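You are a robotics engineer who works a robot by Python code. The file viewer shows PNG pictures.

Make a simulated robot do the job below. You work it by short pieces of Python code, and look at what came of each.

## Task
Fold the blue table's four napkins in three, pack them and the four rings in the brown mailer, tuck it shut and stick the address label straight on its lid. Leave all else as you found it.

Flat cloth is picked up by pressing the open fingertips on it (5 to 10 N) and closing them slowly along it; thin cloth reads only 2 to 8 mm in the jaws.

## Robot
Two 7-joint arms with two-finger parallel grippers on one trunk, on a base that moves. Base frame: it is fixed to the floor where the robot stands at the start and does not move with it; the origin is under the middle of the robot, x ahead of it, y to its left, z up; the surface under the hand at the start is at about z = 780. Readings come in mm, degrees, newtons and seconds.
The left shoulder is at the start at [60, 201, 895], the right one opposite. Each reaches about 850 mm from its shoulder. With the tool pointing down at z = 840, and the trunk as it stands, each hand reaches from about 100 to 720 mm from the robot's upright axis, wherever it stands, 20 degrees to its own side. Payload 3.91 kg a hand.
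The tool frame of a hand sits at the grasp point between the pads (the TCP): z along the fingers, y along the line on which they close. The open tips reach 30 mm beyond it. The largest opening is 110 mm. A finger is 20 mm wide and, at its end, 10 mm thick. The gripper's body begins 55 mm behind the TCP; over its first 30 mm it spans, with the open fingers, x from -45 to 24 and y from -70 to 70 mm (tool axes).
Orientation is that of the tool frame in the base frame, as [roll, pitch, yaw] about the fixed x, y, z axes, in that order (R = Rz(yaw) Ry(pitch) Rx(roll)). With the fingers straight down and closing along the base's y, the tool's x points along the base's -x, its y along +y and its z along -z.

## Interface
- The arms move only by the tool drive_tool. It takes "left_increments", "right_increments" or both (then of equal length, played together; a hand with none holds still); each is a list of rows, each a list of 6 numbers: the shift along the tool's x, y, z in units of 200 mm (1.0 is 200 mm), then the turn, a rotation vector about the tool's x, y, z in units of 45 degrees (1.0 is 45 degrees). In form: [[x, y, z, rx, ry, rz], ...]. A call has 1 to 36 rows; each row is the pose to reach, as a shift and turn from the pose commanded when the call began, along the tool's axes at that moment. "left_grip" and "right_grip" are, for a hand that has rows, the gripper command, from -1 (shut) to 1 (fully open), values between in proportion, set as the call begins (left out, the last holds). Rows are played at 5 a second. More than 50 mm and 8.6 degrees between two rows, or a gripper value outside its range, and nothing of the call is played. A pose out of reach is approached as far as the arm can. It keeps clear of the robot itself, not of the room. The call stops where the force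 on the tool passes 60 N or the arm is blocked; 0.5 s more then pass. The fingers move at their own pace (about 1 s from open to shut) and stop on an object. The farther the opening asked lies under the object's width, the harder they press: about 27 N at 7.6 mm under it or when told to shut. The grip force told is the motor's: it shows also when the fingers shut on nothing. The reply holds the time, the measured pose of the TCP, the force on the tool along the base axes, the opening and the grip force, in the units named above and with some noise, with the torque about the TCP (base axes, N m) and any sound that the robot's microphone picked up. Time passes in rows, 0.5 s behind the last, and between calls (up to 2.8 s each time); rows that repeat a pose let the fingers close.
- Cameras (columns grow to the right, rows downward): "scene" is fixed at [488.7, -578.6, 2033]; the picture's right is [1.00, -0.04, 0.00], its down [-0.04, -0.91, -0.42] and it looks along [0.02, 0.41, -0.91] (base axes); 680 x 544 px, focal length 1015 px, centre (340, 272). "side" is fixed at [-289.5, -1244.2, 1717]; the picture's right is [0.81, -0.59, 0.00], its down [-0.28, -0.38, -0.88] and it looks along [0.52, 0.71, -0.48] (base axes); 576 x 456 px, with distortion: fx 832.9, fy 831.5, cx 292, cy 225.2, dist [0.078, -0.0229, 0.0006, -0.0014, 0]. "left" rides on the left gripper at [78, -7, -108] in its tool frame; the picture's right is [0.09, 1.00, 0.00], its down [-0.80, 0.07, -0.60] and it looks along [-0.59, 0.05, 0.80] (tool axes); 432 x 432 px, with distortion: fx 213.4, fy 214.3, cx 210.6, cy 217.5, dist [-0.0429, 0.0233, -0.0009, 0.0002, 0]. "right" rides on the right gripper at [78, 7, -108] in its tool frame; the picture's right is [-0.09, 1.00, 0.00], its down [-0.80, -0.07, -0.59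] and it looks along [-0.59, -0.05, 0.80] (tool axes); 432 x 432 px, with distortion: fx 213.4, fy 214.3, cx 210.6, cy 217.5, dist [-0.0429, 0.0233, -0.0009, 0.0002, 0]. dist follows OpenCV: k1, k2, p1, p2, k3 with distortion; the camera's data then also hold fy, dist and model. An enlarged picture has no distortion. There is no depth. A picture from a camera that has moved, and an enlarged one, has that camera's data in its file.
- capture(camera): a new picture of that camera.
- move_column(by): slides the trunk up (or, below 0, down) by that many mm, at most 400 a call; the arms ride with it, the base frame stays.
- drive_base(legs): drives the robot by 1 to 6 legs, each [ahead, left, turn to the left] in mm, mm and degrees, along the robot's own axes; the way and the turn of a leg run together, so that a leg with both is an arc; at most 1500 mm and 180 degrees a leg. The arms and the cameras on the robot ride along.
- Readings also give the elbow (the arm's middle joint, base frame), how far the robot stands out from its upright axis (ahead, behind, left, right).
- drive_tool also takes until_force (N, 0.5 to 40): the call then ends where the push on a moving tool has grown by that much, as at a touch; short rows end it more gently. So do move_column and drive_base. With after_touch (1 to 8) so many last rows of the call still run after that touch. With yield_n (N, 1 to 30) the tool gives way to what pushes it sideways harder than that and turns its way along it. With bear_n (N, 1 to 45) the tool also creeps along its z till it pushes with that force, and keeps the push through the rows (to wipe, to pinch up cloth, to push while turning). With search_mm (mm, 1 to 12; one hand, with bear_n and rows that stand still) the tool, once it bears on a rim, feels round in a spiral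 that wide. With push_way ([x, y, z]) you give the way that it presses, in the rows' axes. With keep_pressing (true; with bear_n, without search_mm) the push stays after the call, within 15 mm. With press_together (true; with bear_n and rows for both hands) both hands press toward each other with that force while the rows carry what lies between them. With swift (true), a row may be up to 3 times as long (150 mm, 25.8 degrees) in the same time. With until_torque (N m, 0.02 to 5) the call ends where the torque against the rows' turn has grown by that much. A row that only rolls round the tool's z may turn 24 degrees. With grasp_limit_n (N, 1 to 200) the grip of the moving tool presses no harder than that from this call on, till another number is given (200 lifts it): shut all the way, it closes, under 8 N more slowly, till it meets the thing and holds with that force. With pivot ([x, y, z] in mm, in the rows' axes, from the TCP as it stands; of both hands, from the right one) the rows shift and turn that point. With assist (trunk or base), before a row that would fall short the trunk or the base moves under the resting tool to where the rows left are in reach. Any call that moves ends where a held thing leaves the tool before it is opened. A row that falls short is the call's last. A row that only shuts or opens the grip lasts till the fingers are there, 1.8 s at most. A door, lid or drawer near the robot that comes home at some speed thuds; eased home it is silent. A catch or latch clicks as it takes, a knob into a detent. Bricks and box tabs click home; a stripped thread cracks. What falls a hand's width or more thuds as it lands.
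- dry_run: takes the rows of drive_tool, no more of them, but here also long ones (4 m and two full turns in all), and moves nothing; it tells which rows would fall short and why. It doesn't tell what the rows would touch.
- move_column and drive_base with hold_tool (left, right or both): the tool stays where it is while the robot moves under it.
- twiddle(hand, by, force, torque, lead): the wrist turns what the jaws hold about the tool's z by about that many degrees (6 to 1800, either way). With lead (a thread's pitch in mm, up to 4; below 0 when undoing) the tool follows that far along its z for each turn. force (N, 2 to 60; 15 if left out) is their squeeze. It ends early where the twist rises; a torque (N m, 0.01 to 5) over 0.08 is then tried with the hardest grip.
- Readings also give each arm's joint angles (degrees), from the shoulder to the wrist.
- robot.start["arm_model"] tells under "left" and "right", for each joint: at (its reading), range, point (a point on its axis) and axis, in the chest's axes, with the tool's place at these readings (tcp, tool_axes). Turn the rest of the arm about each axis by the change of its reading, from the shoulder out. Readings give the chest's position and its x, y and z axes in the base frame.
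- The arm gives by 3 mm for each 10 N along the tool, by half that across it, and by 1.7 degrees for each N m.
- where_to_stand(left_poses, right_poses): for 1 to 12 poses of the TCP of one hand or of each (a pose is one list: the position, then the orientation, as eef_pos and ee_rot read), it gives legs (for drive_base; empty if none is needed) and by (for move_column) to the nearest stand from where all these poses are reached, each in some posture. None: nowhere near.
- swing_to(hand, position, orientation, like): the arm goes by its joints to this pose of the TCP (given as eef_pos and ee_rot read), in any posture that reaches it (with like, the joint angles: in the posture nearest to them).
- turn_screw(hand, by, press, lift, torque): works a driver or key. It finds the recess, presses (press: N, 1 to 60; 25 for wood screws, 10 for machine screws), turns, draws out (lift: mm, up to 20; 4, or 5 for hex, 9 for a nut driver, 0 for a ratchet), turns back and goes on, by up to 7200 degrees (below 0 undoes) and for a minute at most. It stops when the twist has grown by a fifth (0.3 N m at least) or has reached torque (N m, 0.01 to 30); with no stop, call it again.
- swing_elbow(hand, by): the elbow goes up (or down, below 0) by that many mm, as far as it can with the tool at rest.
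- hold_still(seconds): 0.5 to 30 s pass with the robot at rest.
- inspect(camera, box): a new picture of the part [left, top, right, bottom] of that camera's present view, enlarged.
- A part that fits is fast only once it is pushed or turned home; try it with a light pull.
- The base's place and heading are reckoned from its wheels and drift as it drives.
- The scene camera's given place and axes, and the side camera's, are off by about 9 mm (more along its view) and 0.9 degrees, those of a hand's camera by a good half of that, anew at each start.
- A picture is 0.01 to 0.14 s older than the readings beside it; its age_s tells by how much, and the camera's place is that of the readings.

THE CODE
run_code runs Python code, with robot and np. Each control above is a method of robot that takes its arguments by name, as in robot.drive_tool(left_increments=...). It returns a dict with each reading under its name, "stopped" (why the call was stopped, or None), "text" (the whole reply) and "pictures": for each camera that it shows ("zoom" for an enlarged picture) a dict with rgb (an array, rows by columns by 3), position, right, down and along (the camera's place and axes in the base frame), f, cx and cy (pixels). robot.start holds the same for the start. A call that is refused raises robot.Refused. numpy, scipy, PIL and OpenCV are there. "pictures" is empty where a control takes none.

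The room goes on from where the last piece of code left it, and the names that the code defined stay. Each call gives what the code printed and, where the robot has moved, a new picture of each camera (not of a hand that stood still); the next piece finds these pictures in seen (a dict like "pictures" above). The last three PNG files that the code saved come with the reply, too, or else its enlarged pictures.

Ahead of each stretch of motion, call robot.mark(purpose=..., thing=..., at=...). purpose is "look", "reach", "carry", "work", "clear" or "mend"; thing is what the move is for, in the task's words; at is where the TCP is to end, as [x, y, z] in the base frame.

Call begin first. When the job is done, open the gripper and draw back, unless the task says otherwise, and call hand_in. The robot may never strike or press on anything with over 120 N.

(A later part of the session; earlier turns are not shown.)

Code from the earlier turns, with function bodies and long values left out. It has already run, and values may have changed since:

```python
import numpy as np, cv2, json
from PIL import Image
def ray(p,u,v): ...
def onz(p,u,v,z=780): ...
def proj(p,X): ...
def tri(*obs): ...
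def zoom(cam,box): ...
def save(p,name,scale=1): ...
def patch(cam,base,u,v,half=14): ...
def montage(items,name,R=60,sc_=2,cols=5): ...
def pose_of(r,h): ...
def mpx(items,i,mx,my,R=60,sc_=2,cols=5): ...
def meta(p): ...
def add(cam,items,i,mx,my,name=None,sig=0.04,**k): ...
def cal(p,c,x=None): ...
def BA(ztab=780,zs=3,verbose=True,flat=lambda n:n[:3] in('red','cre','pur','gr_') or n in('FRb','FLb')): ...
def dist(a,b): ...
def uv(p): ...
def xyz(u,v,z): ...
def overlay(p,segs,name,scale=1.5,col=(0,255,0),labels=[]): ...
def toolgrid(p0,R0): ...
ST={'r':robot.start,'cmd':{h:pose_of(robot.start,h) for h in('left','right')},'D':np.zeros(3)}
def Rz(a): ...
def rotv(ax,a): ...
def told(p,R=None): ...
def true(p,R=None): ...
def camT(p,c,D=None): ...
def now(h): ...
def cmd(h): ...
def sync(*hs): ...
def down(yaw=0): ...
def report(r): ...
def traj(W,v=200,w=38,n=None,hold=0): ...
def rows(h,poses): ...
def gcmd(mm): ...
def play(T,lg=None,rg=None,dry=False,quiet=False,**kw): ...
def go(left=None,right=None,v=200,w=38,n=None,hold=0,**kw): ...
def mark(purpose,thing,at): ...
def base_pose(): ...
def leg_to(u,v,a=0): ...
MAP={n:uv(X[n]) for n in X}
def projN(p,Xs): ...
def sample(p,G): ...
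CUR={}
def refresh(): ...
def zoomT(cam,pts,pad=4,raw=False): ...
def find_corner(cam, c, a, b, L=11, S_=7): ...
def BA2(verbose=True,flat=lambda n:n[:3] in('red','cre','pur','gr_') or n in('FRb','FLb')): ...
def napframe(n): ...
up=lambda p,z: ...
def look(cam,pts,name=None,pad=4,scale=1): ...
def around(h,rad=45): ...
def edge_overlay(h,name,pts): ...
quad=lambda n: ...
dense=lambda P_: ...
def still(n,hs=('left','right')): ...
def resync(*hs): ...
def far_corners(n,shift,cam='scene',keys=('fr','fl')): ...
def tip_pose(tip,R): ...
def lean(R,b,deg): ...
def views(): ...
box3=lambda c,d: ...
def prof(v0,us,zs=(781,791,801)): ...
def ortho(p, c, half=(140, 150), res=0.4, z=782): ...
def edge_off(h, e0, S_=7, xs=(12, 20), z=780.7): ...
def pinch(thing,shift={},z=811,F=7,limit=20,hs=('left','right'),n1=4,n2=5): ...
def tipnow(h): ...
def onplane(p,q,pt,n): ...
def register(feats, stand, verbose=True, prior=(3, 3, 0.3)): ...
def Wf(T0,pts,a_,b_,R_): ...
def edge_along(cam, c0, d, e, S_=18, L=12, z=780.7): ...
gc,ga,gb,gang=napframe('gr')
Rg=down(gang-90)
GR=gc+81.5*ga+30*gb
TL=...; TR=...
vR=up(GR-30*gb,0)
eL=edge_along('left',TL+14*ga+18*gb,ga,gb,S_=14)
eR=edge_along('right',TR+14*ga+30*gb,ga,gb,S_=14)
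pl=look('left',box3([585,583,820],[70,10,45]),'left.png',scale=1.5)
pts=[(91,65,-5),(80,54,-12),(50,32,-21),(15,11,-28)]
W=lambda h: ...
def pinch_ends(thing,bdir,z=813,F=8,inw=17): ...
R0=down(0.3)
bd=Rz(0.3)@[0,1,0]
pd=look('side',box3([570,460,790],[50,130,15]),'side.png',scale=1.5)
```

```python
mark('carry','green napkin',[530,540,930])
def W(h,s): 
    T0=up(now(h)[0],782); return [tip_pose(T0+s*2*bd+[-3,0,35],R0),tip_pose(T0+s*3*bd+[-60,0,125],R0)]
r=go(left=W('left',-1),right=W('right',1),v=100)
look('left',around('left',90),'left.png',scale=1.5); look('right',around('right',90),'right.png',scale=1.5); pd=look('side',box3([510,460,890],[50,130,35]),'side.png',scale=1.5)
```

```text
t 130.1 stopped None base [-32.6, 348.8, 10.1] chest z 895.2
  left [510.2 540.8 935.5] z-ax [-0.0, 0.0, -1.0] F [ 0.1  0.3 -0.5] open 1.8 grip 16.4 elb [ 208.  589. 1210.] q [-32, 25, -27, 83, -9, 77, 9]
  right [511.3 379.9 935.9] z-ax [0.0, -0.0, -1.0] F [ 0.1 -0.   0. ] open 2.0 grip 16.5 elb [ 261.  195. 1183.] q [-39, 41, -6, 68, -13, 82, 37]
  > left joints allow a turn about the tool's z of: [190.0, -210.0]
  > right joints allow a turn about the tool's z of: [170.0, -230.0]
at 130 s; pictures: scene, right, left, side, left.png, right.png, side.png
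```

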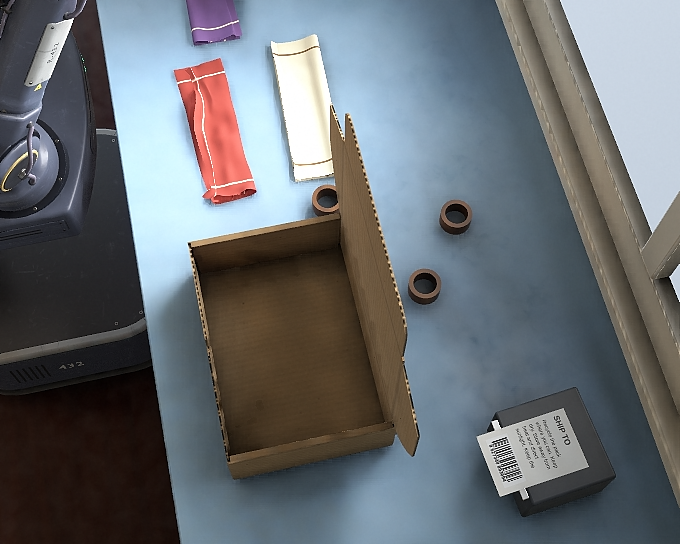

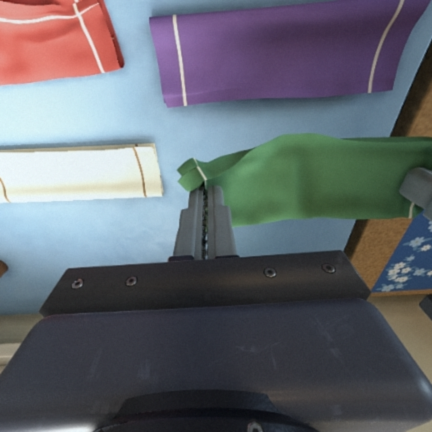

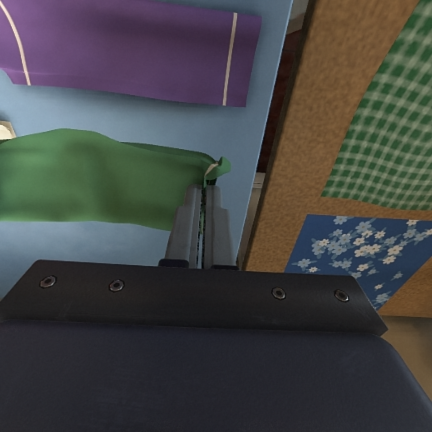

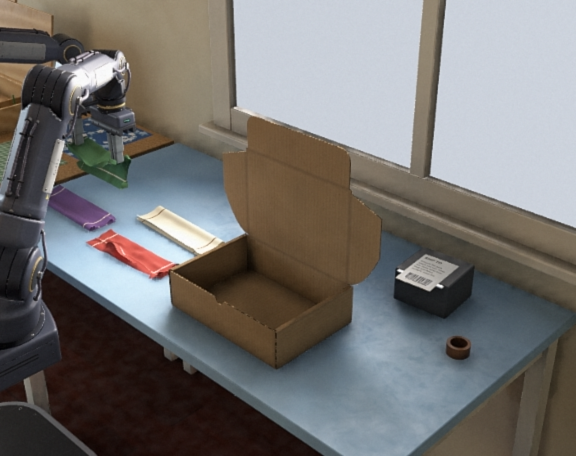

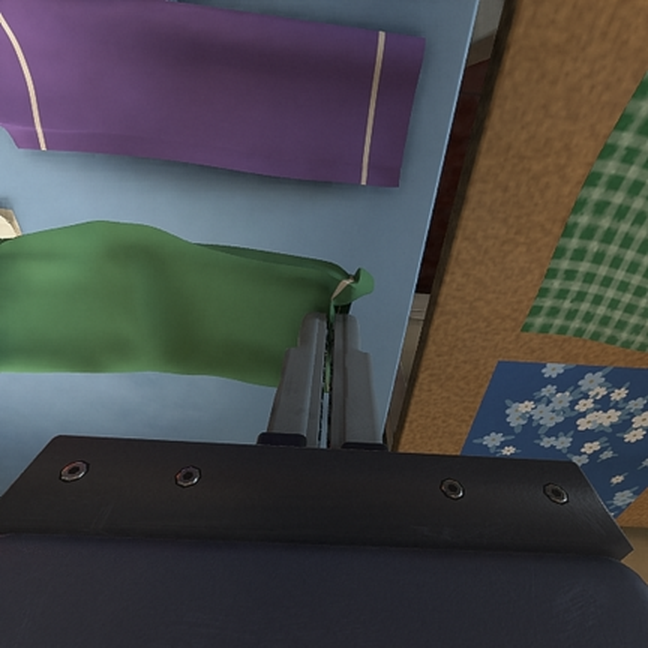

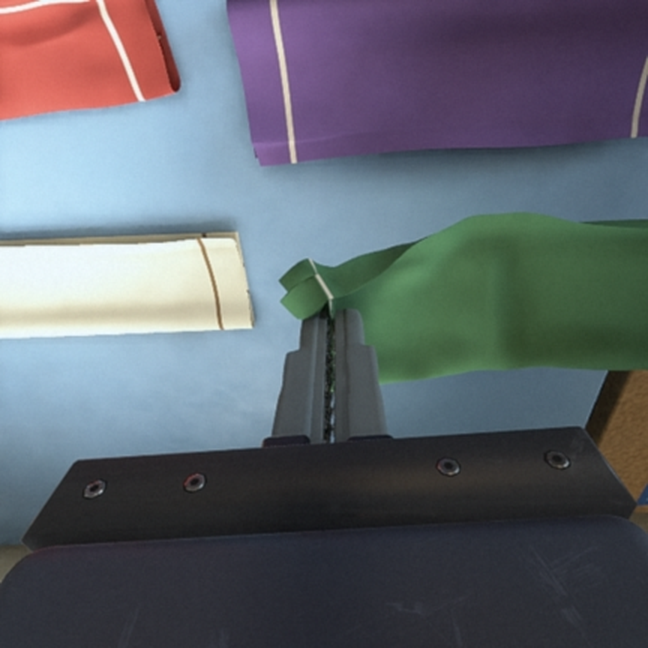

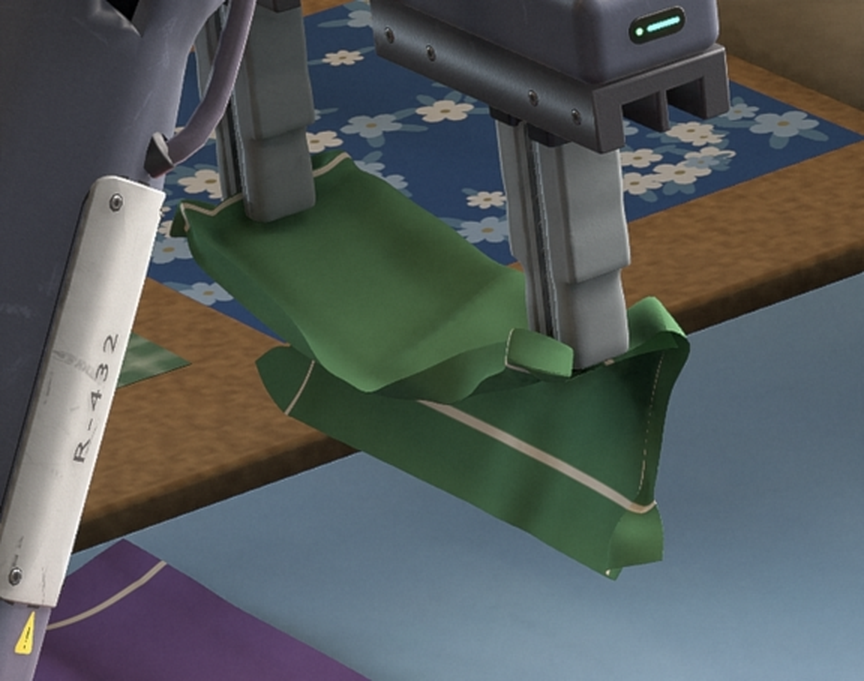

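```python
mark('carry','green napkin',[400,-105,985])
r=robot.drive_base(legs=[leg_to(40,140,0)]); report(r); sync(); print(base_pose())
refresh()
pd=look('side',box3([520,250,870],[50,130,55]),'side.png',scale=1.5); ps=look('scene',box3([520,170,870],[60,50,55]),'scene.png',scale=1.3)
pr=look('right',box3([480,-20,830],[80,50,35]),'right.png',scale=1.5)
```

```text
t 132.0 stopped None base [13.3, 143.7, 10.2] chest z 895.2
  left [521.7 328.2 935.1] z-ax [-0.0, 0.0, -1.0] F [ 0.   0.1 -0.6] open 1.8 grip 16.1 elb [ 219.  376. 1210.] q [-32, 25, -27, 83, -9, 77, 9]
  right [522.3 167.6 935.5] z-ax [0.0, -0.0, -1.0] F [0.  0.1 0. ] open 2.0 grip 16.6 elb [ 272.  -17. 1183.] q [-39, 41, -6, 68, -13, 82, 37]
[ 38.4 141.2   0. ]
at 132 s; pictures: scene, right, left, side, side.png, scene.png, right.png
```

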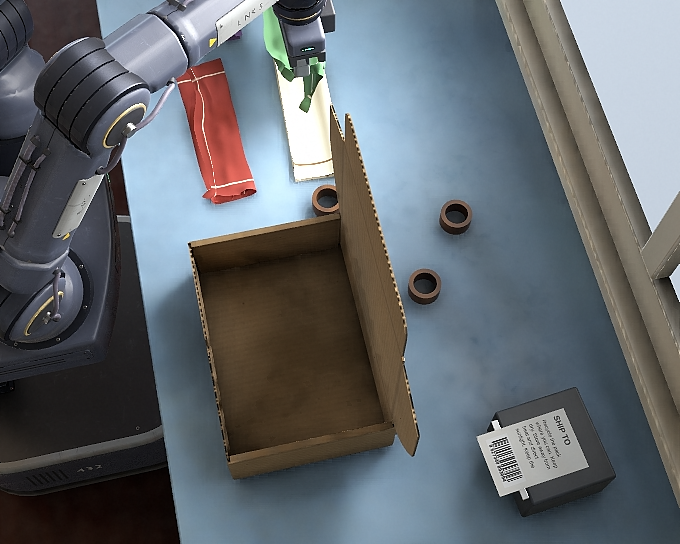

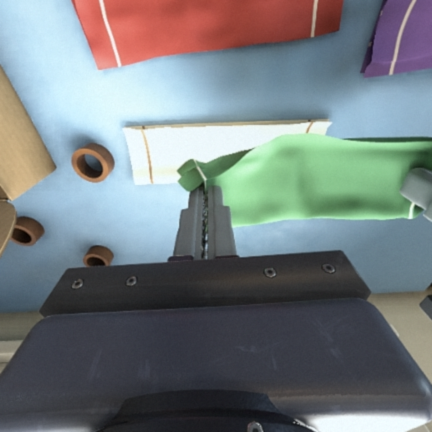

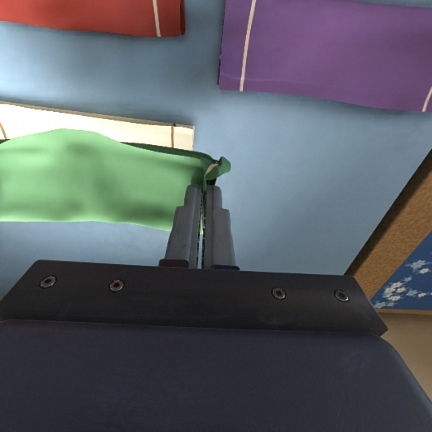

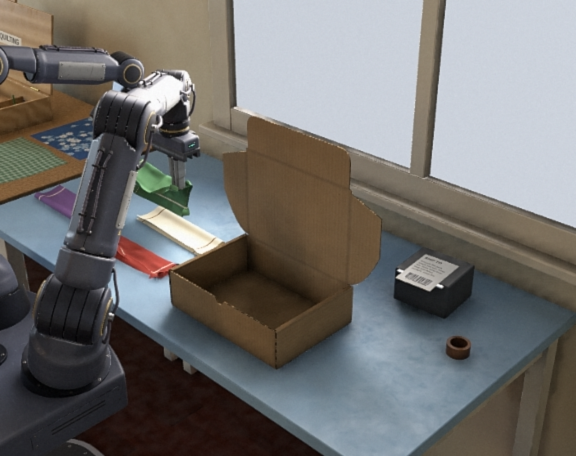

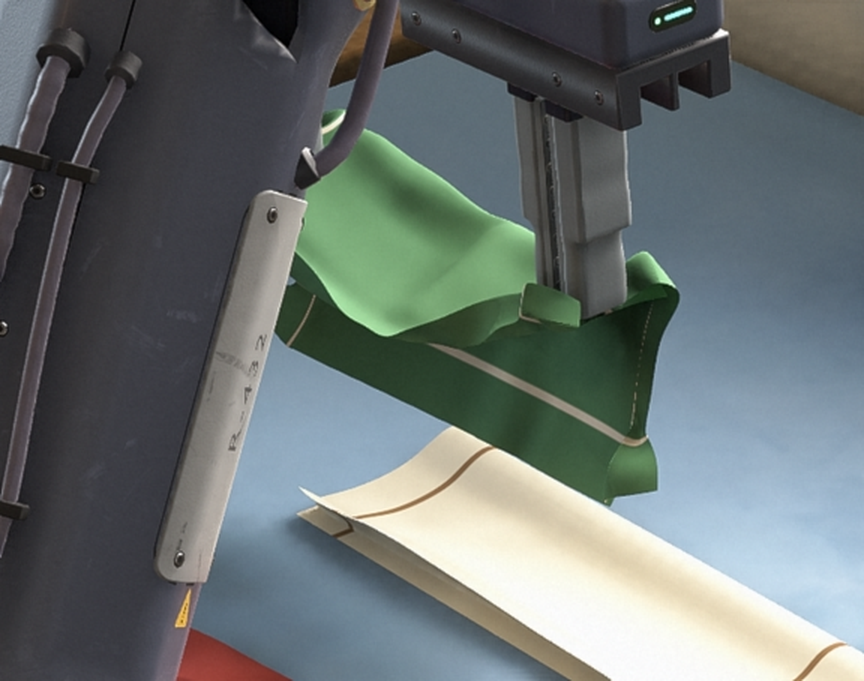

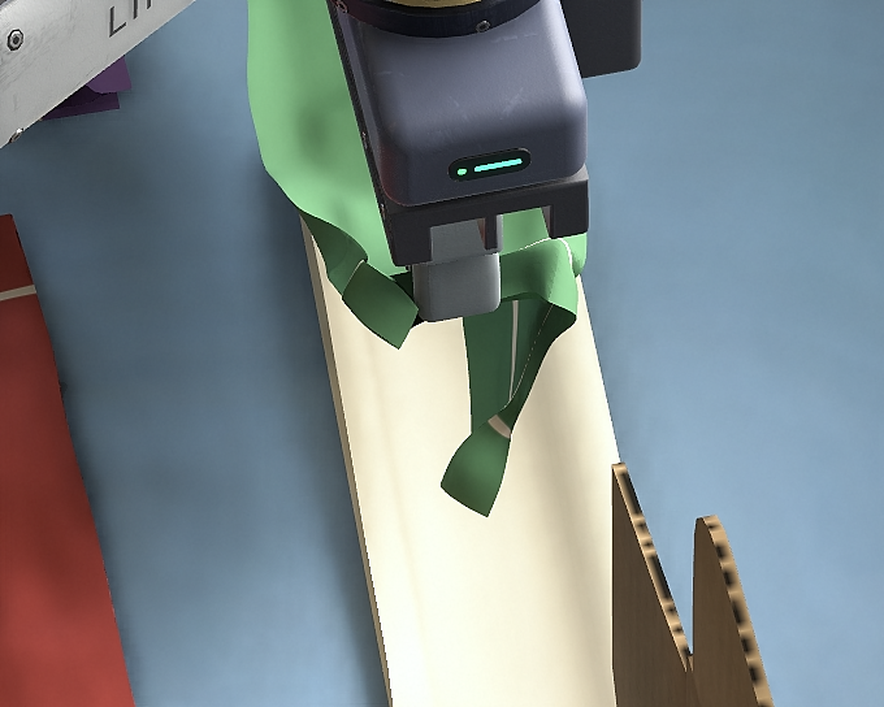

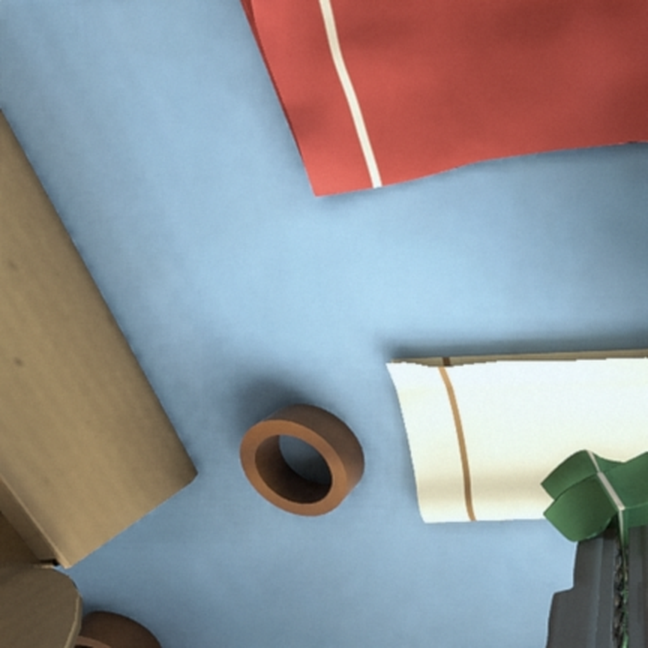

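```python
print('A corner',tri((ps,487/1.3,517/1.3),(pd,657/1.5,490/1.5)),tri((ps,441/1.3,486/1.3),(pd,607/1.5,505/1.5)))
print('loop',tri((ps,577/1.3,318/1.3),(pd,678/1.5,292/1.5)))
print('tips',tipnow('right'),now('right')[0])
print('ring1',onz(pr,289/1.5,467/1.5,801.6),MAP['ring1'],'BLt',onz(pr,66/1.5,569/1.5,863.5))
print('finger in scene',onz(ps,461/1.3,317/1.3,906.5))
```

```text
A corner (array([523.3, 136.3, 847. ]), [0.1, 0.1]) (array([514.9, 153.3, 838.5]), [0.5, 0.5])
loop (array([550.2, 151.6, 904.6]), [0.6, 0.6])
tips [522.3 167.5 905.5] [522.3 167.6 935.5]
ring1 [524.8  18.4 801.6] [526.8  21.9 801.6] BLt [533.  -39.5 863.5]
finger in scene [522.2 156.1 906.5]
at 132 s; pictures: none, as the robot has not moved
```

```python
BV=-185.; RB=down(0); Rt=lean(RB,[0,1,0],-6)
def Wb(s):
    v0=tipnow('left' if s>0 else 'right')[1]
    return [tip_pose([450,v0-50,945],RB),tip_pose([415,0+s*80.5,955],RB),tip_pose([412,BV+30+s*80.5,948],Rt),tip_pose([412,BV+s*80.5,900],Rt),tip_pose([420,BV+s*80.5,862],Rt)]
go(left=Wb(1),right=Wb(-1),v=170,dry=True)
```

```text
18 rows: every row is in reach
at 132 s; pictures: scene, side
```

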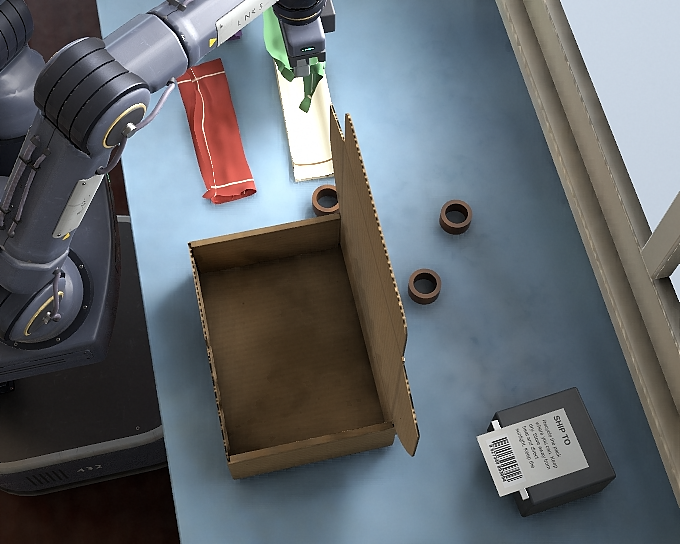

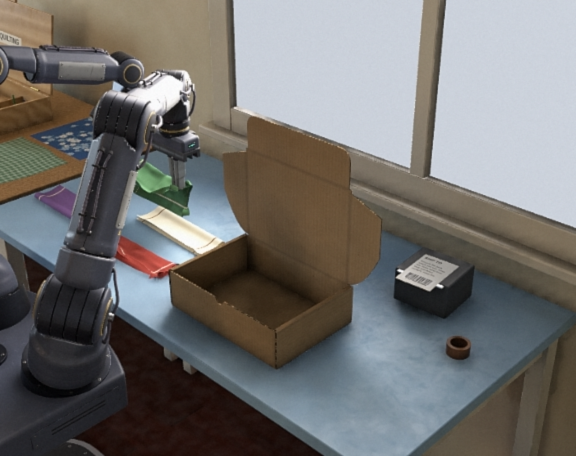

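```python
mark('carry','green napkin',Wb(1)[-1][0])
r=go(left=Wb(1),right=Wb(-1),v=170)
pd=look('side',box3([430,-185,830],[100,150,45]),'side.png',scale=1.5); ps=look('scene',box3([430,-185,830],[100,150,45]),'scene.png',scale=1.3)
```

```text
t 137.0 stopped None base [13.3, 143.4, 10.2] chest z 895.7
  left [ 416.5 -105.1  890.9] z-ax [0.1, 0.0, -0.99] F [-0.   0.3 -0.7] open 1.8 grip 16.7 elb [ 224.  152. 1148.] q [-65, 60, -14, 58, -4, 77, 57]
  right [ 416.9 -265.5  891.4] z-ax [0.11, 0.0, -0.99] F [ 0.1 -0.   0.2] open 2.0 grip 15.9 elb [ 119. -175. 1214.] q [-9, 3, -33, 102, -16, 62, -19]
  > left joints allow a turn about the tool's z of: [250.0, -130.0]
  > right joints allow a turn about the tool's z of: [190.0, -150.0]
at 137 s; pictures: scene, right, left, side, side.png, scene.png
```

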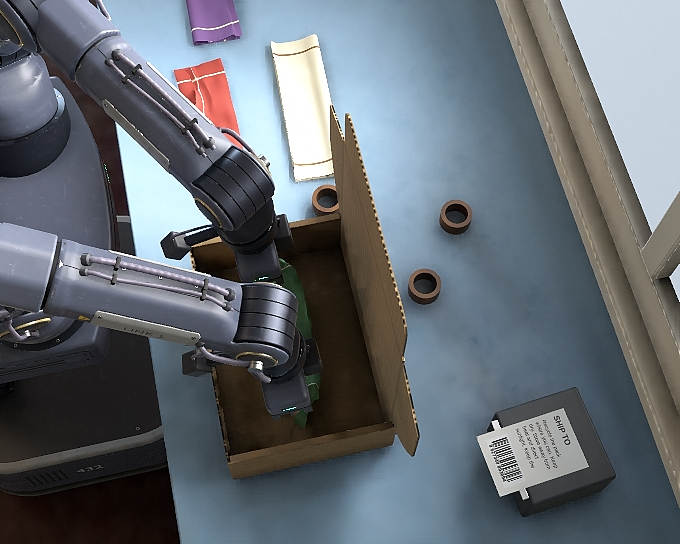

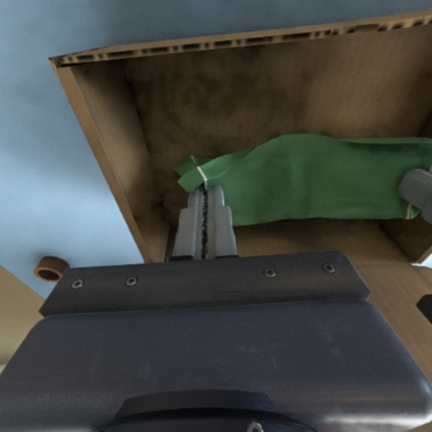

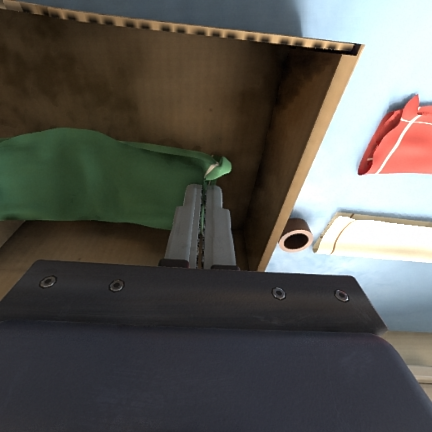

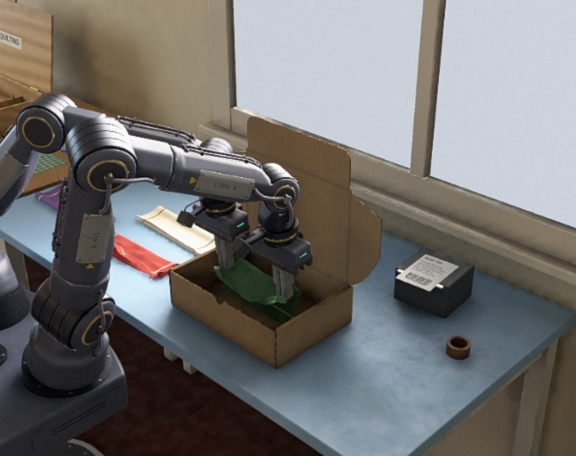

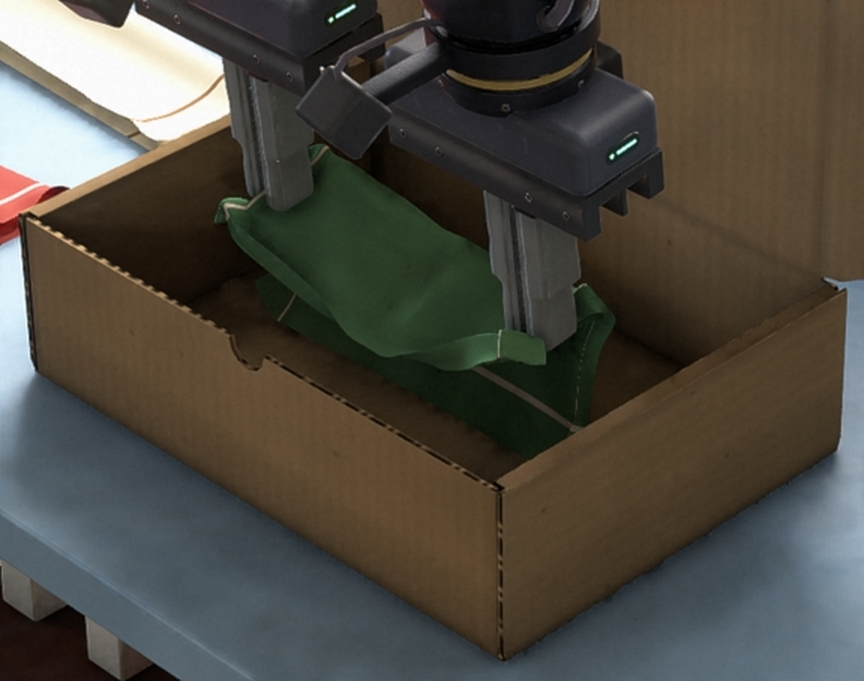

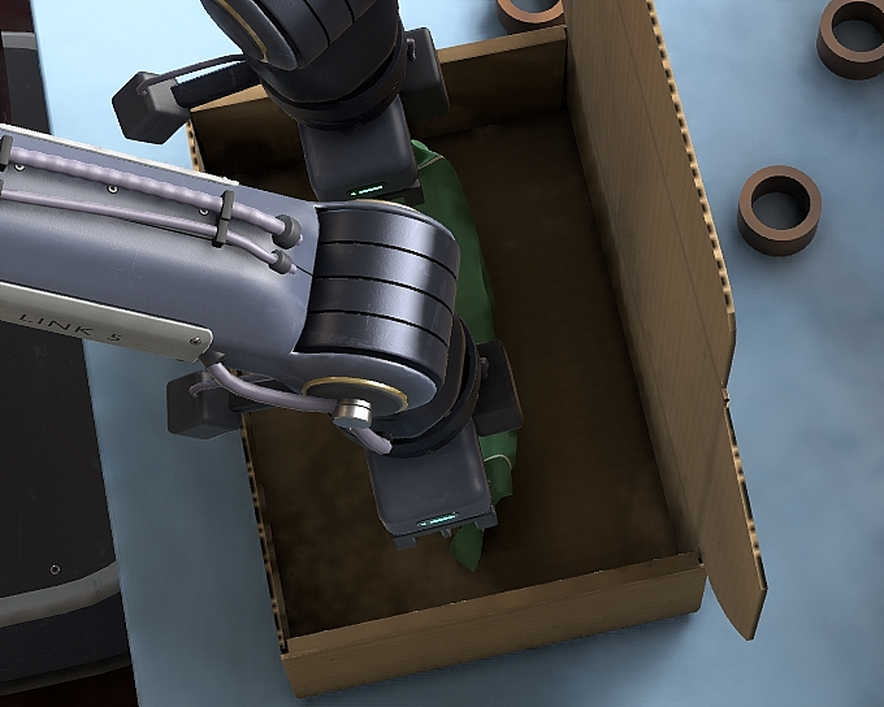

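```python
refresh()
cl,cr=camT(CUR['left'],'left'),camT(CUR['right'],'right')
e1=onz(cl,363,44,863.5)-MAP['FLt']; e2=onz(cr,49,58,863.5)-MAP['FRt']; print(e1,e2)
dd=(e1+e2)/2
if np.linalg.norm(dd)<6: ST['D']=ST['D']+np.r_[(Rz(10.1)@dd)[:2],0]
Wl=lambda s:[tip_pose([438,BV+s*81,843],Rt),tip_pose([461,BV+s*82,816],Rt),tip_pose([476,BV+s*83,793],Rt)]
mark('carry','green napkin',Wl(1)[-1][0])
r=go(left=Wl(1),right=Wl(-1),v=60)
def boxviews():
    look('side',box3([430,-185,815],[100,150,35]),'side.png',scale=1.5); look('left',around('left',100),'left.png',scale=1.5); look('right',around('right',100),'right.png',scale=1.5)
boxviews()
```

```text
[-0.5 -1.3 -0.4] [-3.  -0.9 -0. ]
t 139.6 stopped None base [13.3, 143.4, 10.2] chest z 894.7
  left [ 473.  -101.6  822.1] z-ax [0.1, 0.0, -0.99] F [-0.3  0.2 -0.7] open 1.8 grip 16.2 elb [ 264.  136. 1108.] q [-59, 67, -14, 54, -5, 71, 53]
  right [ 472.8 -268.4  822.6] z-ax [0.11, 0.0, -0.99] F [0.2 0.1 0.1] open 2.0 grip 16.1 elb [ 210. -161. 1199.] q [-5, 19, -35, 98, -5, 51, -26]
  > left joints allow a turn about the tool's z of: [240.0, -140.0]
  > right joints allow a turn about the tool's z of: [230.0, -160.0]
at 140 s; pictures: scene, right, left, side, side.png, left.png, right.png
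```

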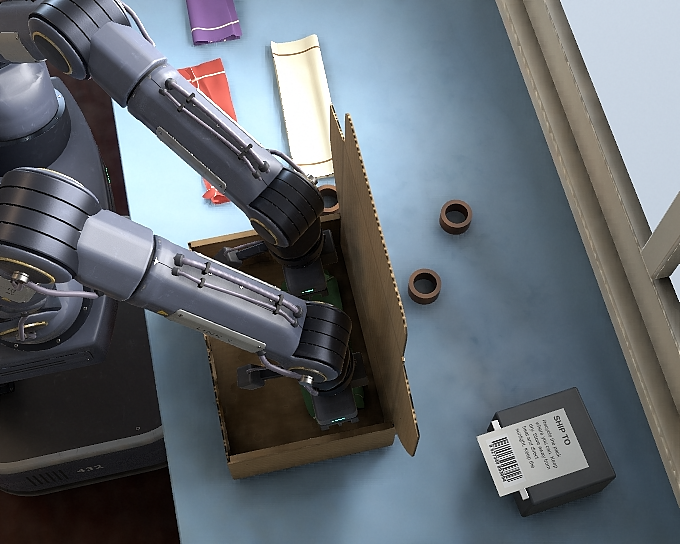

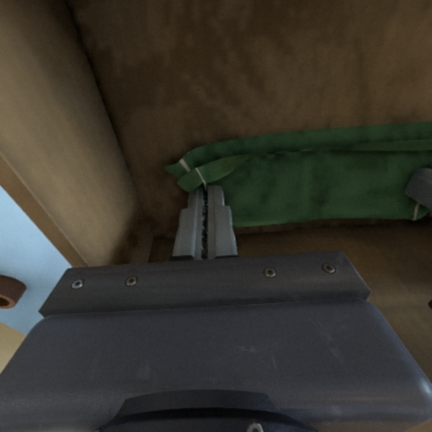

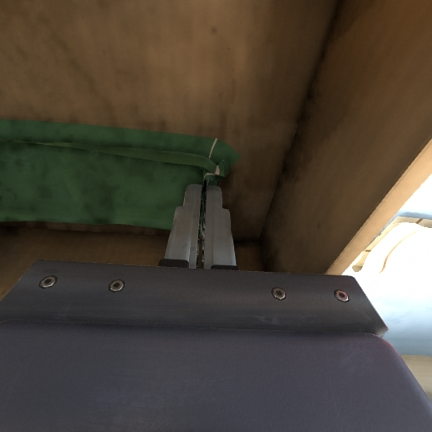

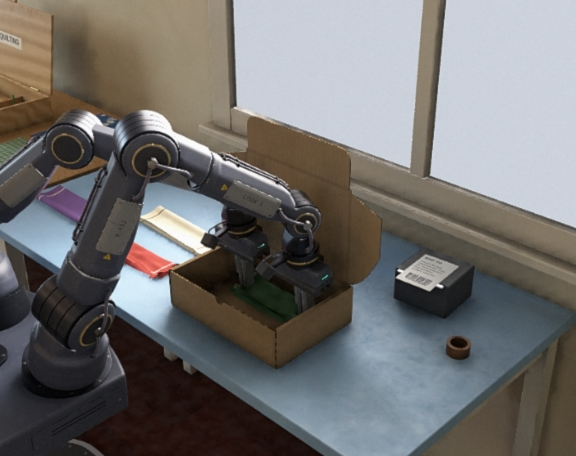

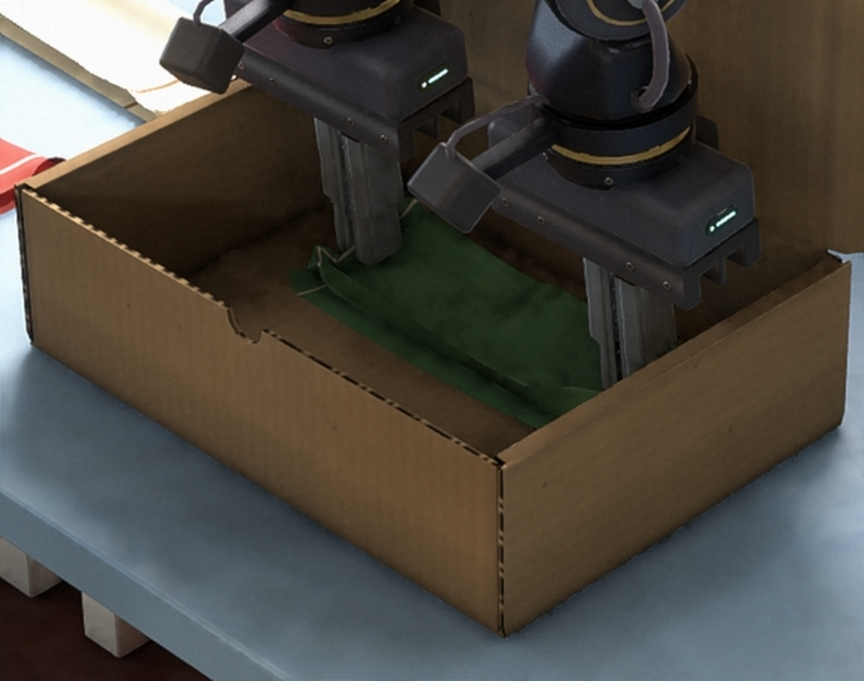

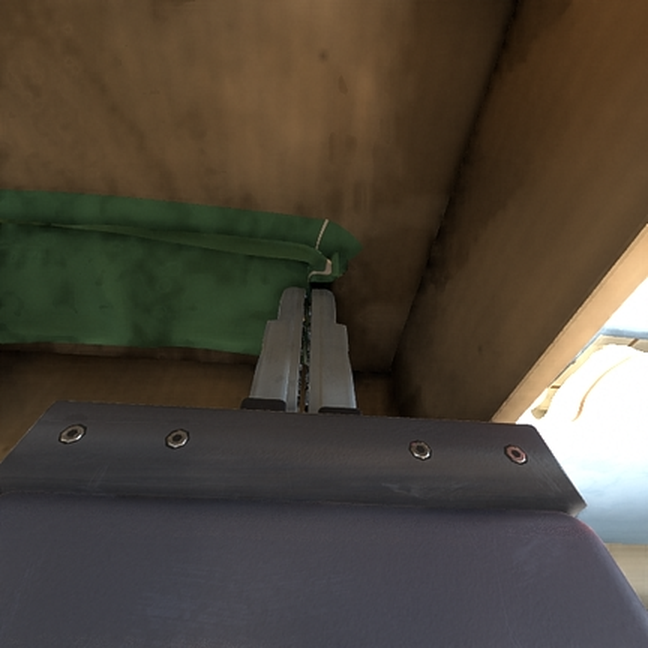

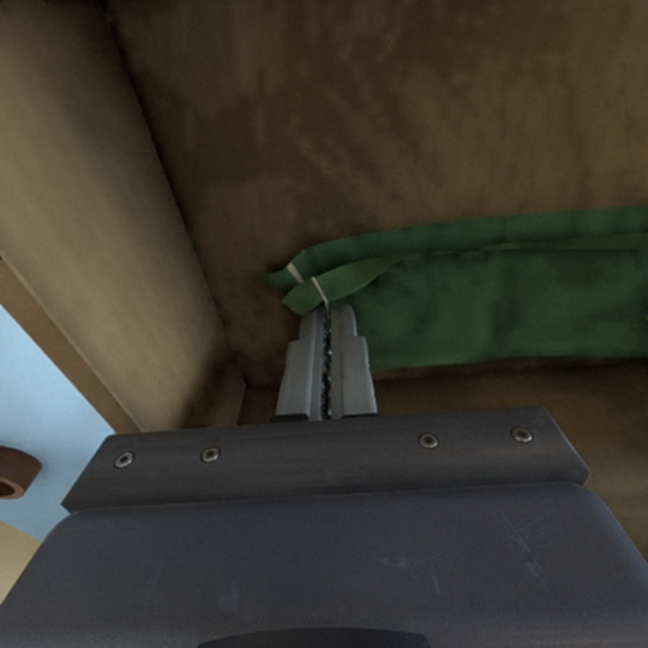

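```python
def spread_ends(thing,ztip,bdir=np.array([0,1.,0]),F=5,w=36,out=18):
    mark('work',thing,up(cmd('left')[0]+out*bdir,ztip+30))
    T={h:[tip_pose(up(tipnow(h),zz),cmd(h)[1]) for zz in [ztip+2,ztip,ztip,ztip,ztip]] for h in('left','right')}
    play(T,bear_n=F,quiet=True); resync(); print('press z',[now(h)[0][2] for h in('left','right')],[ST['r'][h+'_contact_force'] for h in('left','right')])
    T={h:[(cmd(h)[0]+s*d*out*bdir,cmd(h)[1]) for d in(.3,.7,1,1)] for h,s in(('left',1),('right',-1))}
    r=play(T,lg=w,rg=w,bear_n=F); resync(); return r
r=spread_ends('green napkin',787)
boxviews()
```

```text
press z [np.float64(815.3), np.float64(815.4)] [[-0.6, 0.9, 6.0], [-0.7, -1.2, 6.7]]
t 141.9 stopped None base [13.4, 143.4, 10.2] chest z 894.8
  left [473.  -85.8 815.1] z-ax [0.1, -0.01, -0.99] F [-0.6 -1.7  5. ] open 36.1 grip 0.8 elb [ 264.  146. 1118.] q [-58, 65, -14, 60, -5, 68, 53]
  right [ 473.4 -285.5  815.3] z-ax [0.11, 0.01, -0.99] F [0.2 1.3 3.3] open 36.1 grip 0.1 elb [ 219. -167. 1194.] q [-1, 20, -34, 96, -3, 51, -30]
  > left joints allow a turn about the tool's z of: [250.0, -140.0]
  > right joints allow a turn about the tool's z of: [240.0, -160.0]
at 142 s; pictures: scene, right, left, side, side.png, left.png, right.png
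```

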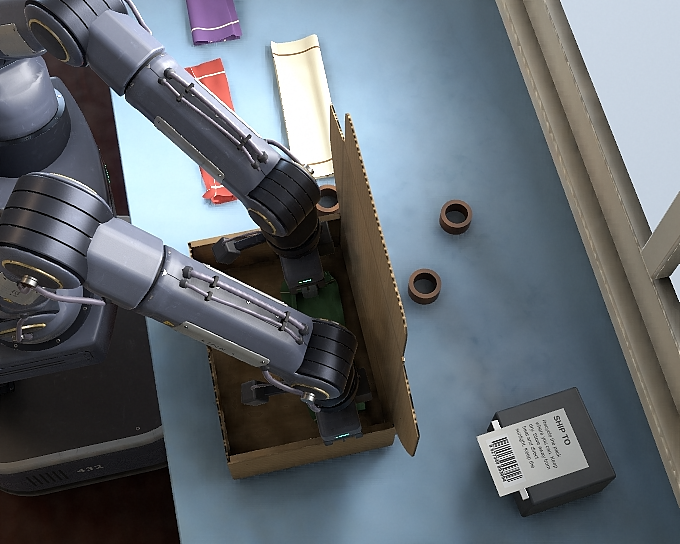

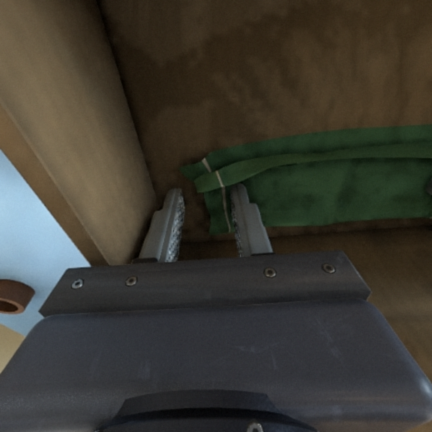

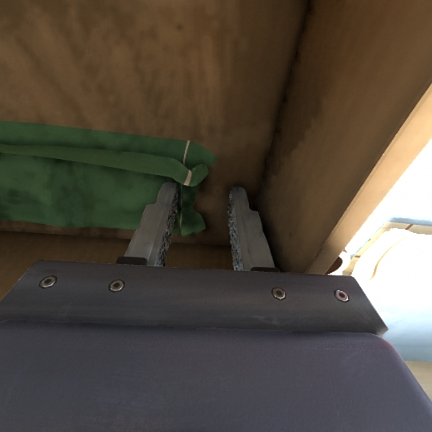

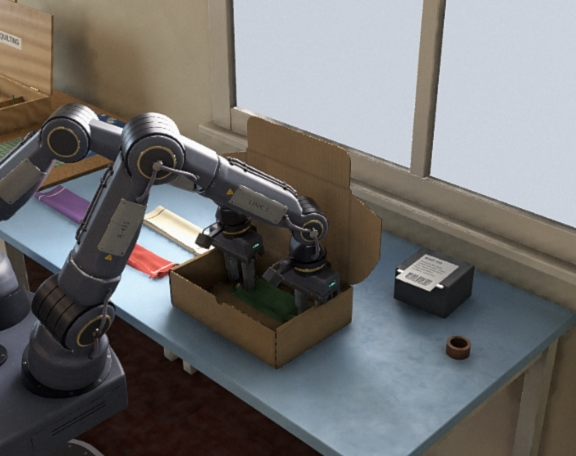

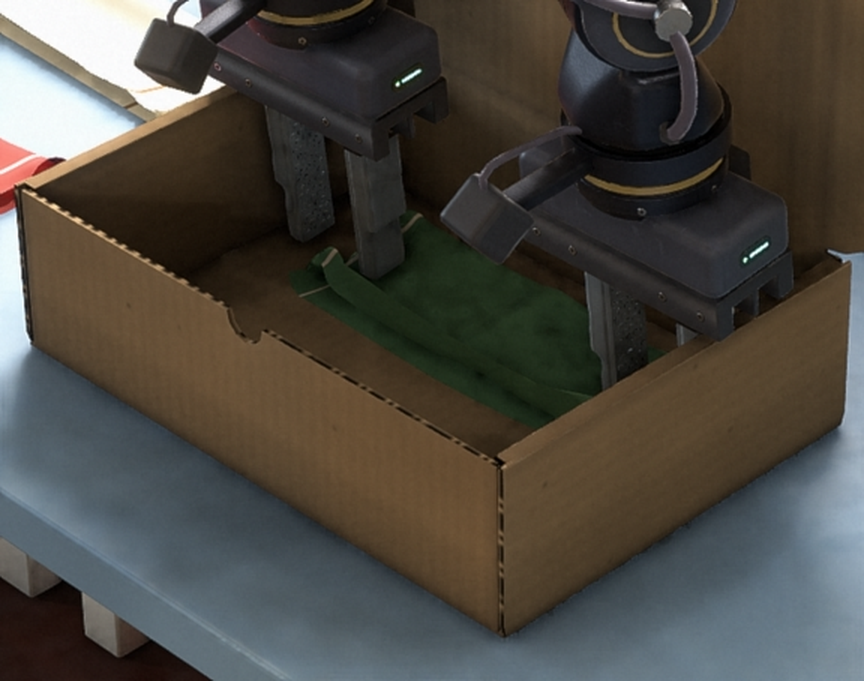

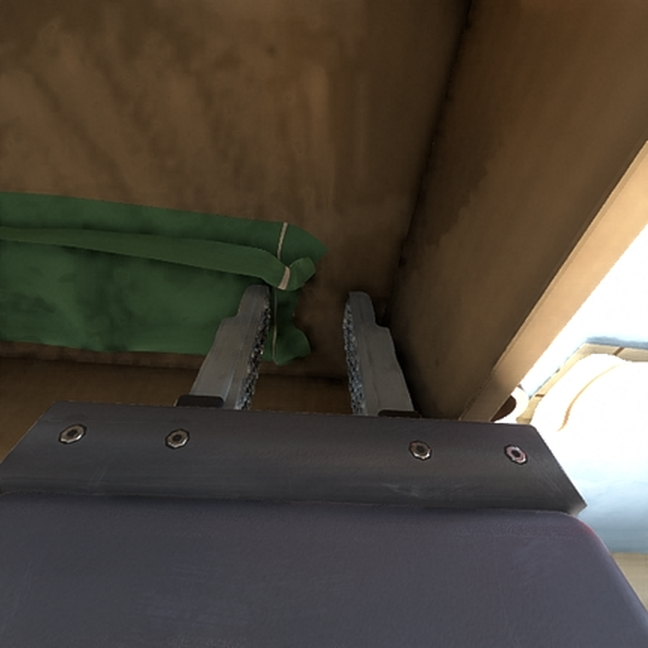

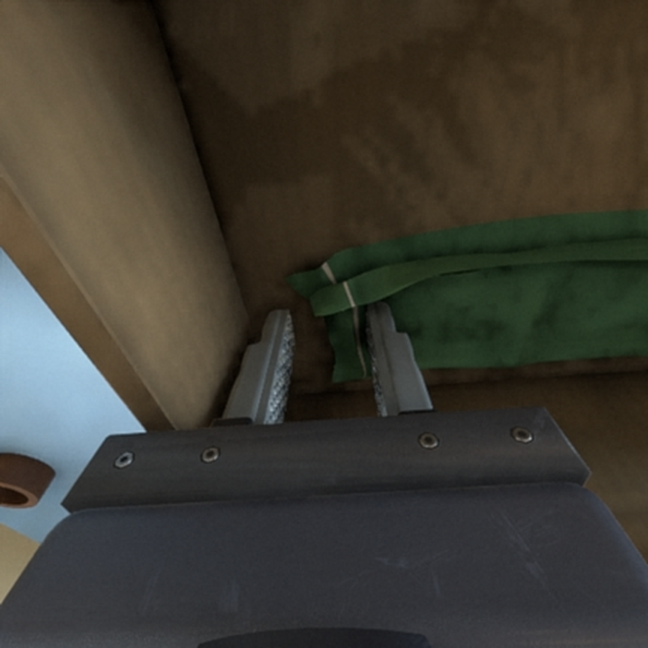

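```python
def bright(im,g=None):
    a=np.array(im).astype(float); g=g or min(3,215/max(np.percentile(a,90),1)); return Image.fromarray(np.clip(a*g,0,255).astype(np.uint8))
for h,v0 in(('left',-95),('right',-275)):
    z=look(h,box3([474,v0,786],[55,45,1])); bright(ortho(z,[474,v0],(60,50),.15,z=787),2.2).save(h+'.png')
```

```text
at 142 s; pictures: left.png, right.png
```

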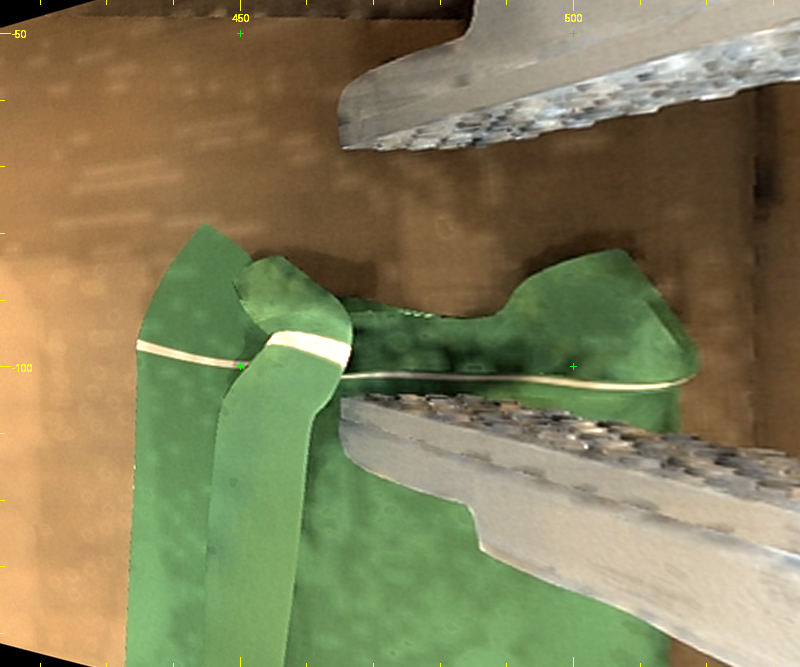

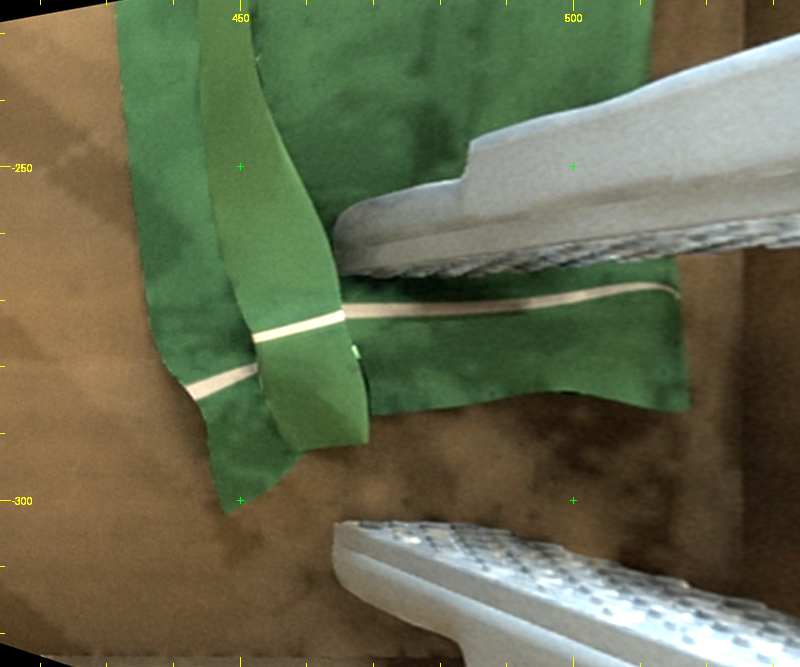

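```python
for cam,c0,n in(('side',[478,-100,792],'a.png'),('right',[478,-100,792],'b.png'),('left',[478,-272,792],'c.png')):
    try:
        z=look(cam,box3(c0,[45,15,12])); bright(Image.fromarray(z['rgb']),2.2).resize((int(z['rgb'].shape[1]*1.5),int(z['rgb'].shape[0]*1.5)),Image.LANCZOS).save(n)
    except Exception as e: print(cam,e)
```

```text
at 142 s; pictures: a.png, b.png, c.png
```

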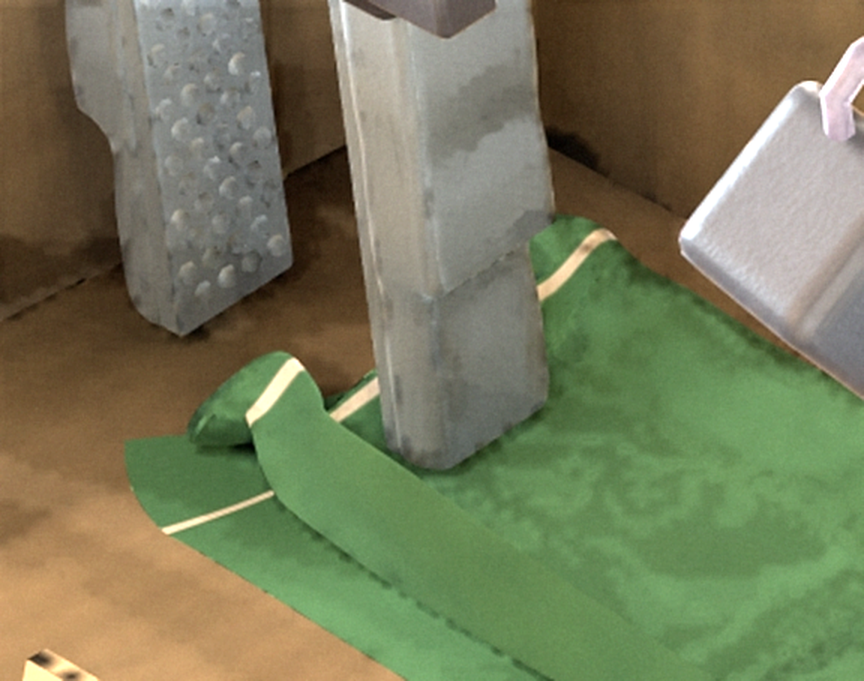

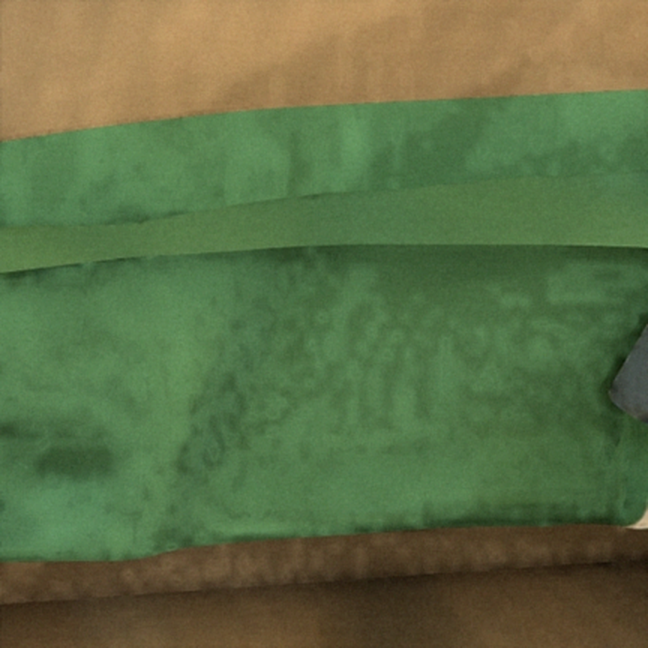

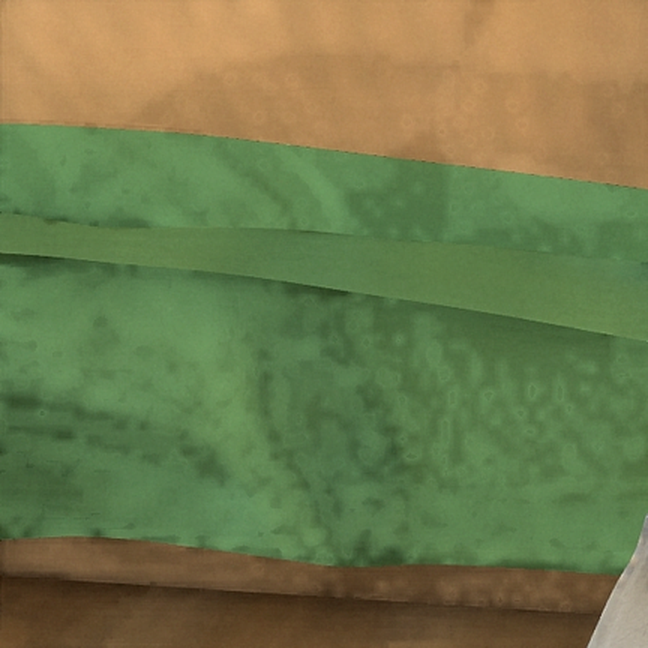

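```python
Rt=lean(RB,[0,1,0],-3)
cL,cR=-96-13.,-281+13.
mark('mend','green napkin',[474,cL,816])
r=go(left=[tip_pose([476,-86,808],Rt)],right=[tip_pose([476,-285,808],Rt)],v=120,quiet=True)
r=go(left=[tip_pose([477,cL-4,806],Rt),tip_pose([477,cL-3,798],Rt),tip_pose([477,cL,789],Rt)],right=[tip_pose([477,cR+4,806],Rt),tip_pose([477,cR+3,798],Rt),tip_pose([477,cR,789],Rt)],v=45,lg=26,rg=26,quiet=True)
r=spread_ends('green napkin',786,w=51,out=12.5,F=6)
for h,v0 in(('left',-95),('right',-275)):
    z=look(h,box3([474,v0,786],[55,45,1])); bright(ortho(z,[474,v0],(60,50),.15,z=787),2.2).save(h+'.png')
```

```text
press z [np.float64(814.9), np.float64(814.9)] [[-1.2, 2.7, 8.9], [-0.5, -0.4, 6.3]]
t 146.9 stopped None base [13.4, 143.4, 10.2] chest z 894.7
  left [475.3 -96.8 814.7] z-ax [0.06, -0.01, -1.0] F [-0.5 -1.1  4.4] open 51.0 grip 0.7 elb [ 274.  140. 1105.] q [-57, 68, -12, 54, -4, 72, 52]
  right [ 475.2 -280.1  814.7] z-ax [0.05, 0.01, -1.0] F [0.3 1.7 5. ] open 51.1 grip 1.2 elb [ 229. -165. 1190.] q [-2, 22, -34, 94, -4, 55, -28]
  > left joints allow a turn about the tool's z of: [240.0, -140.0]
  > right joints allow a turn about the tool's z of: [230.0, -160.0]
at 147 s; pictures: scene, right, left, side, left.png, right.png
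```

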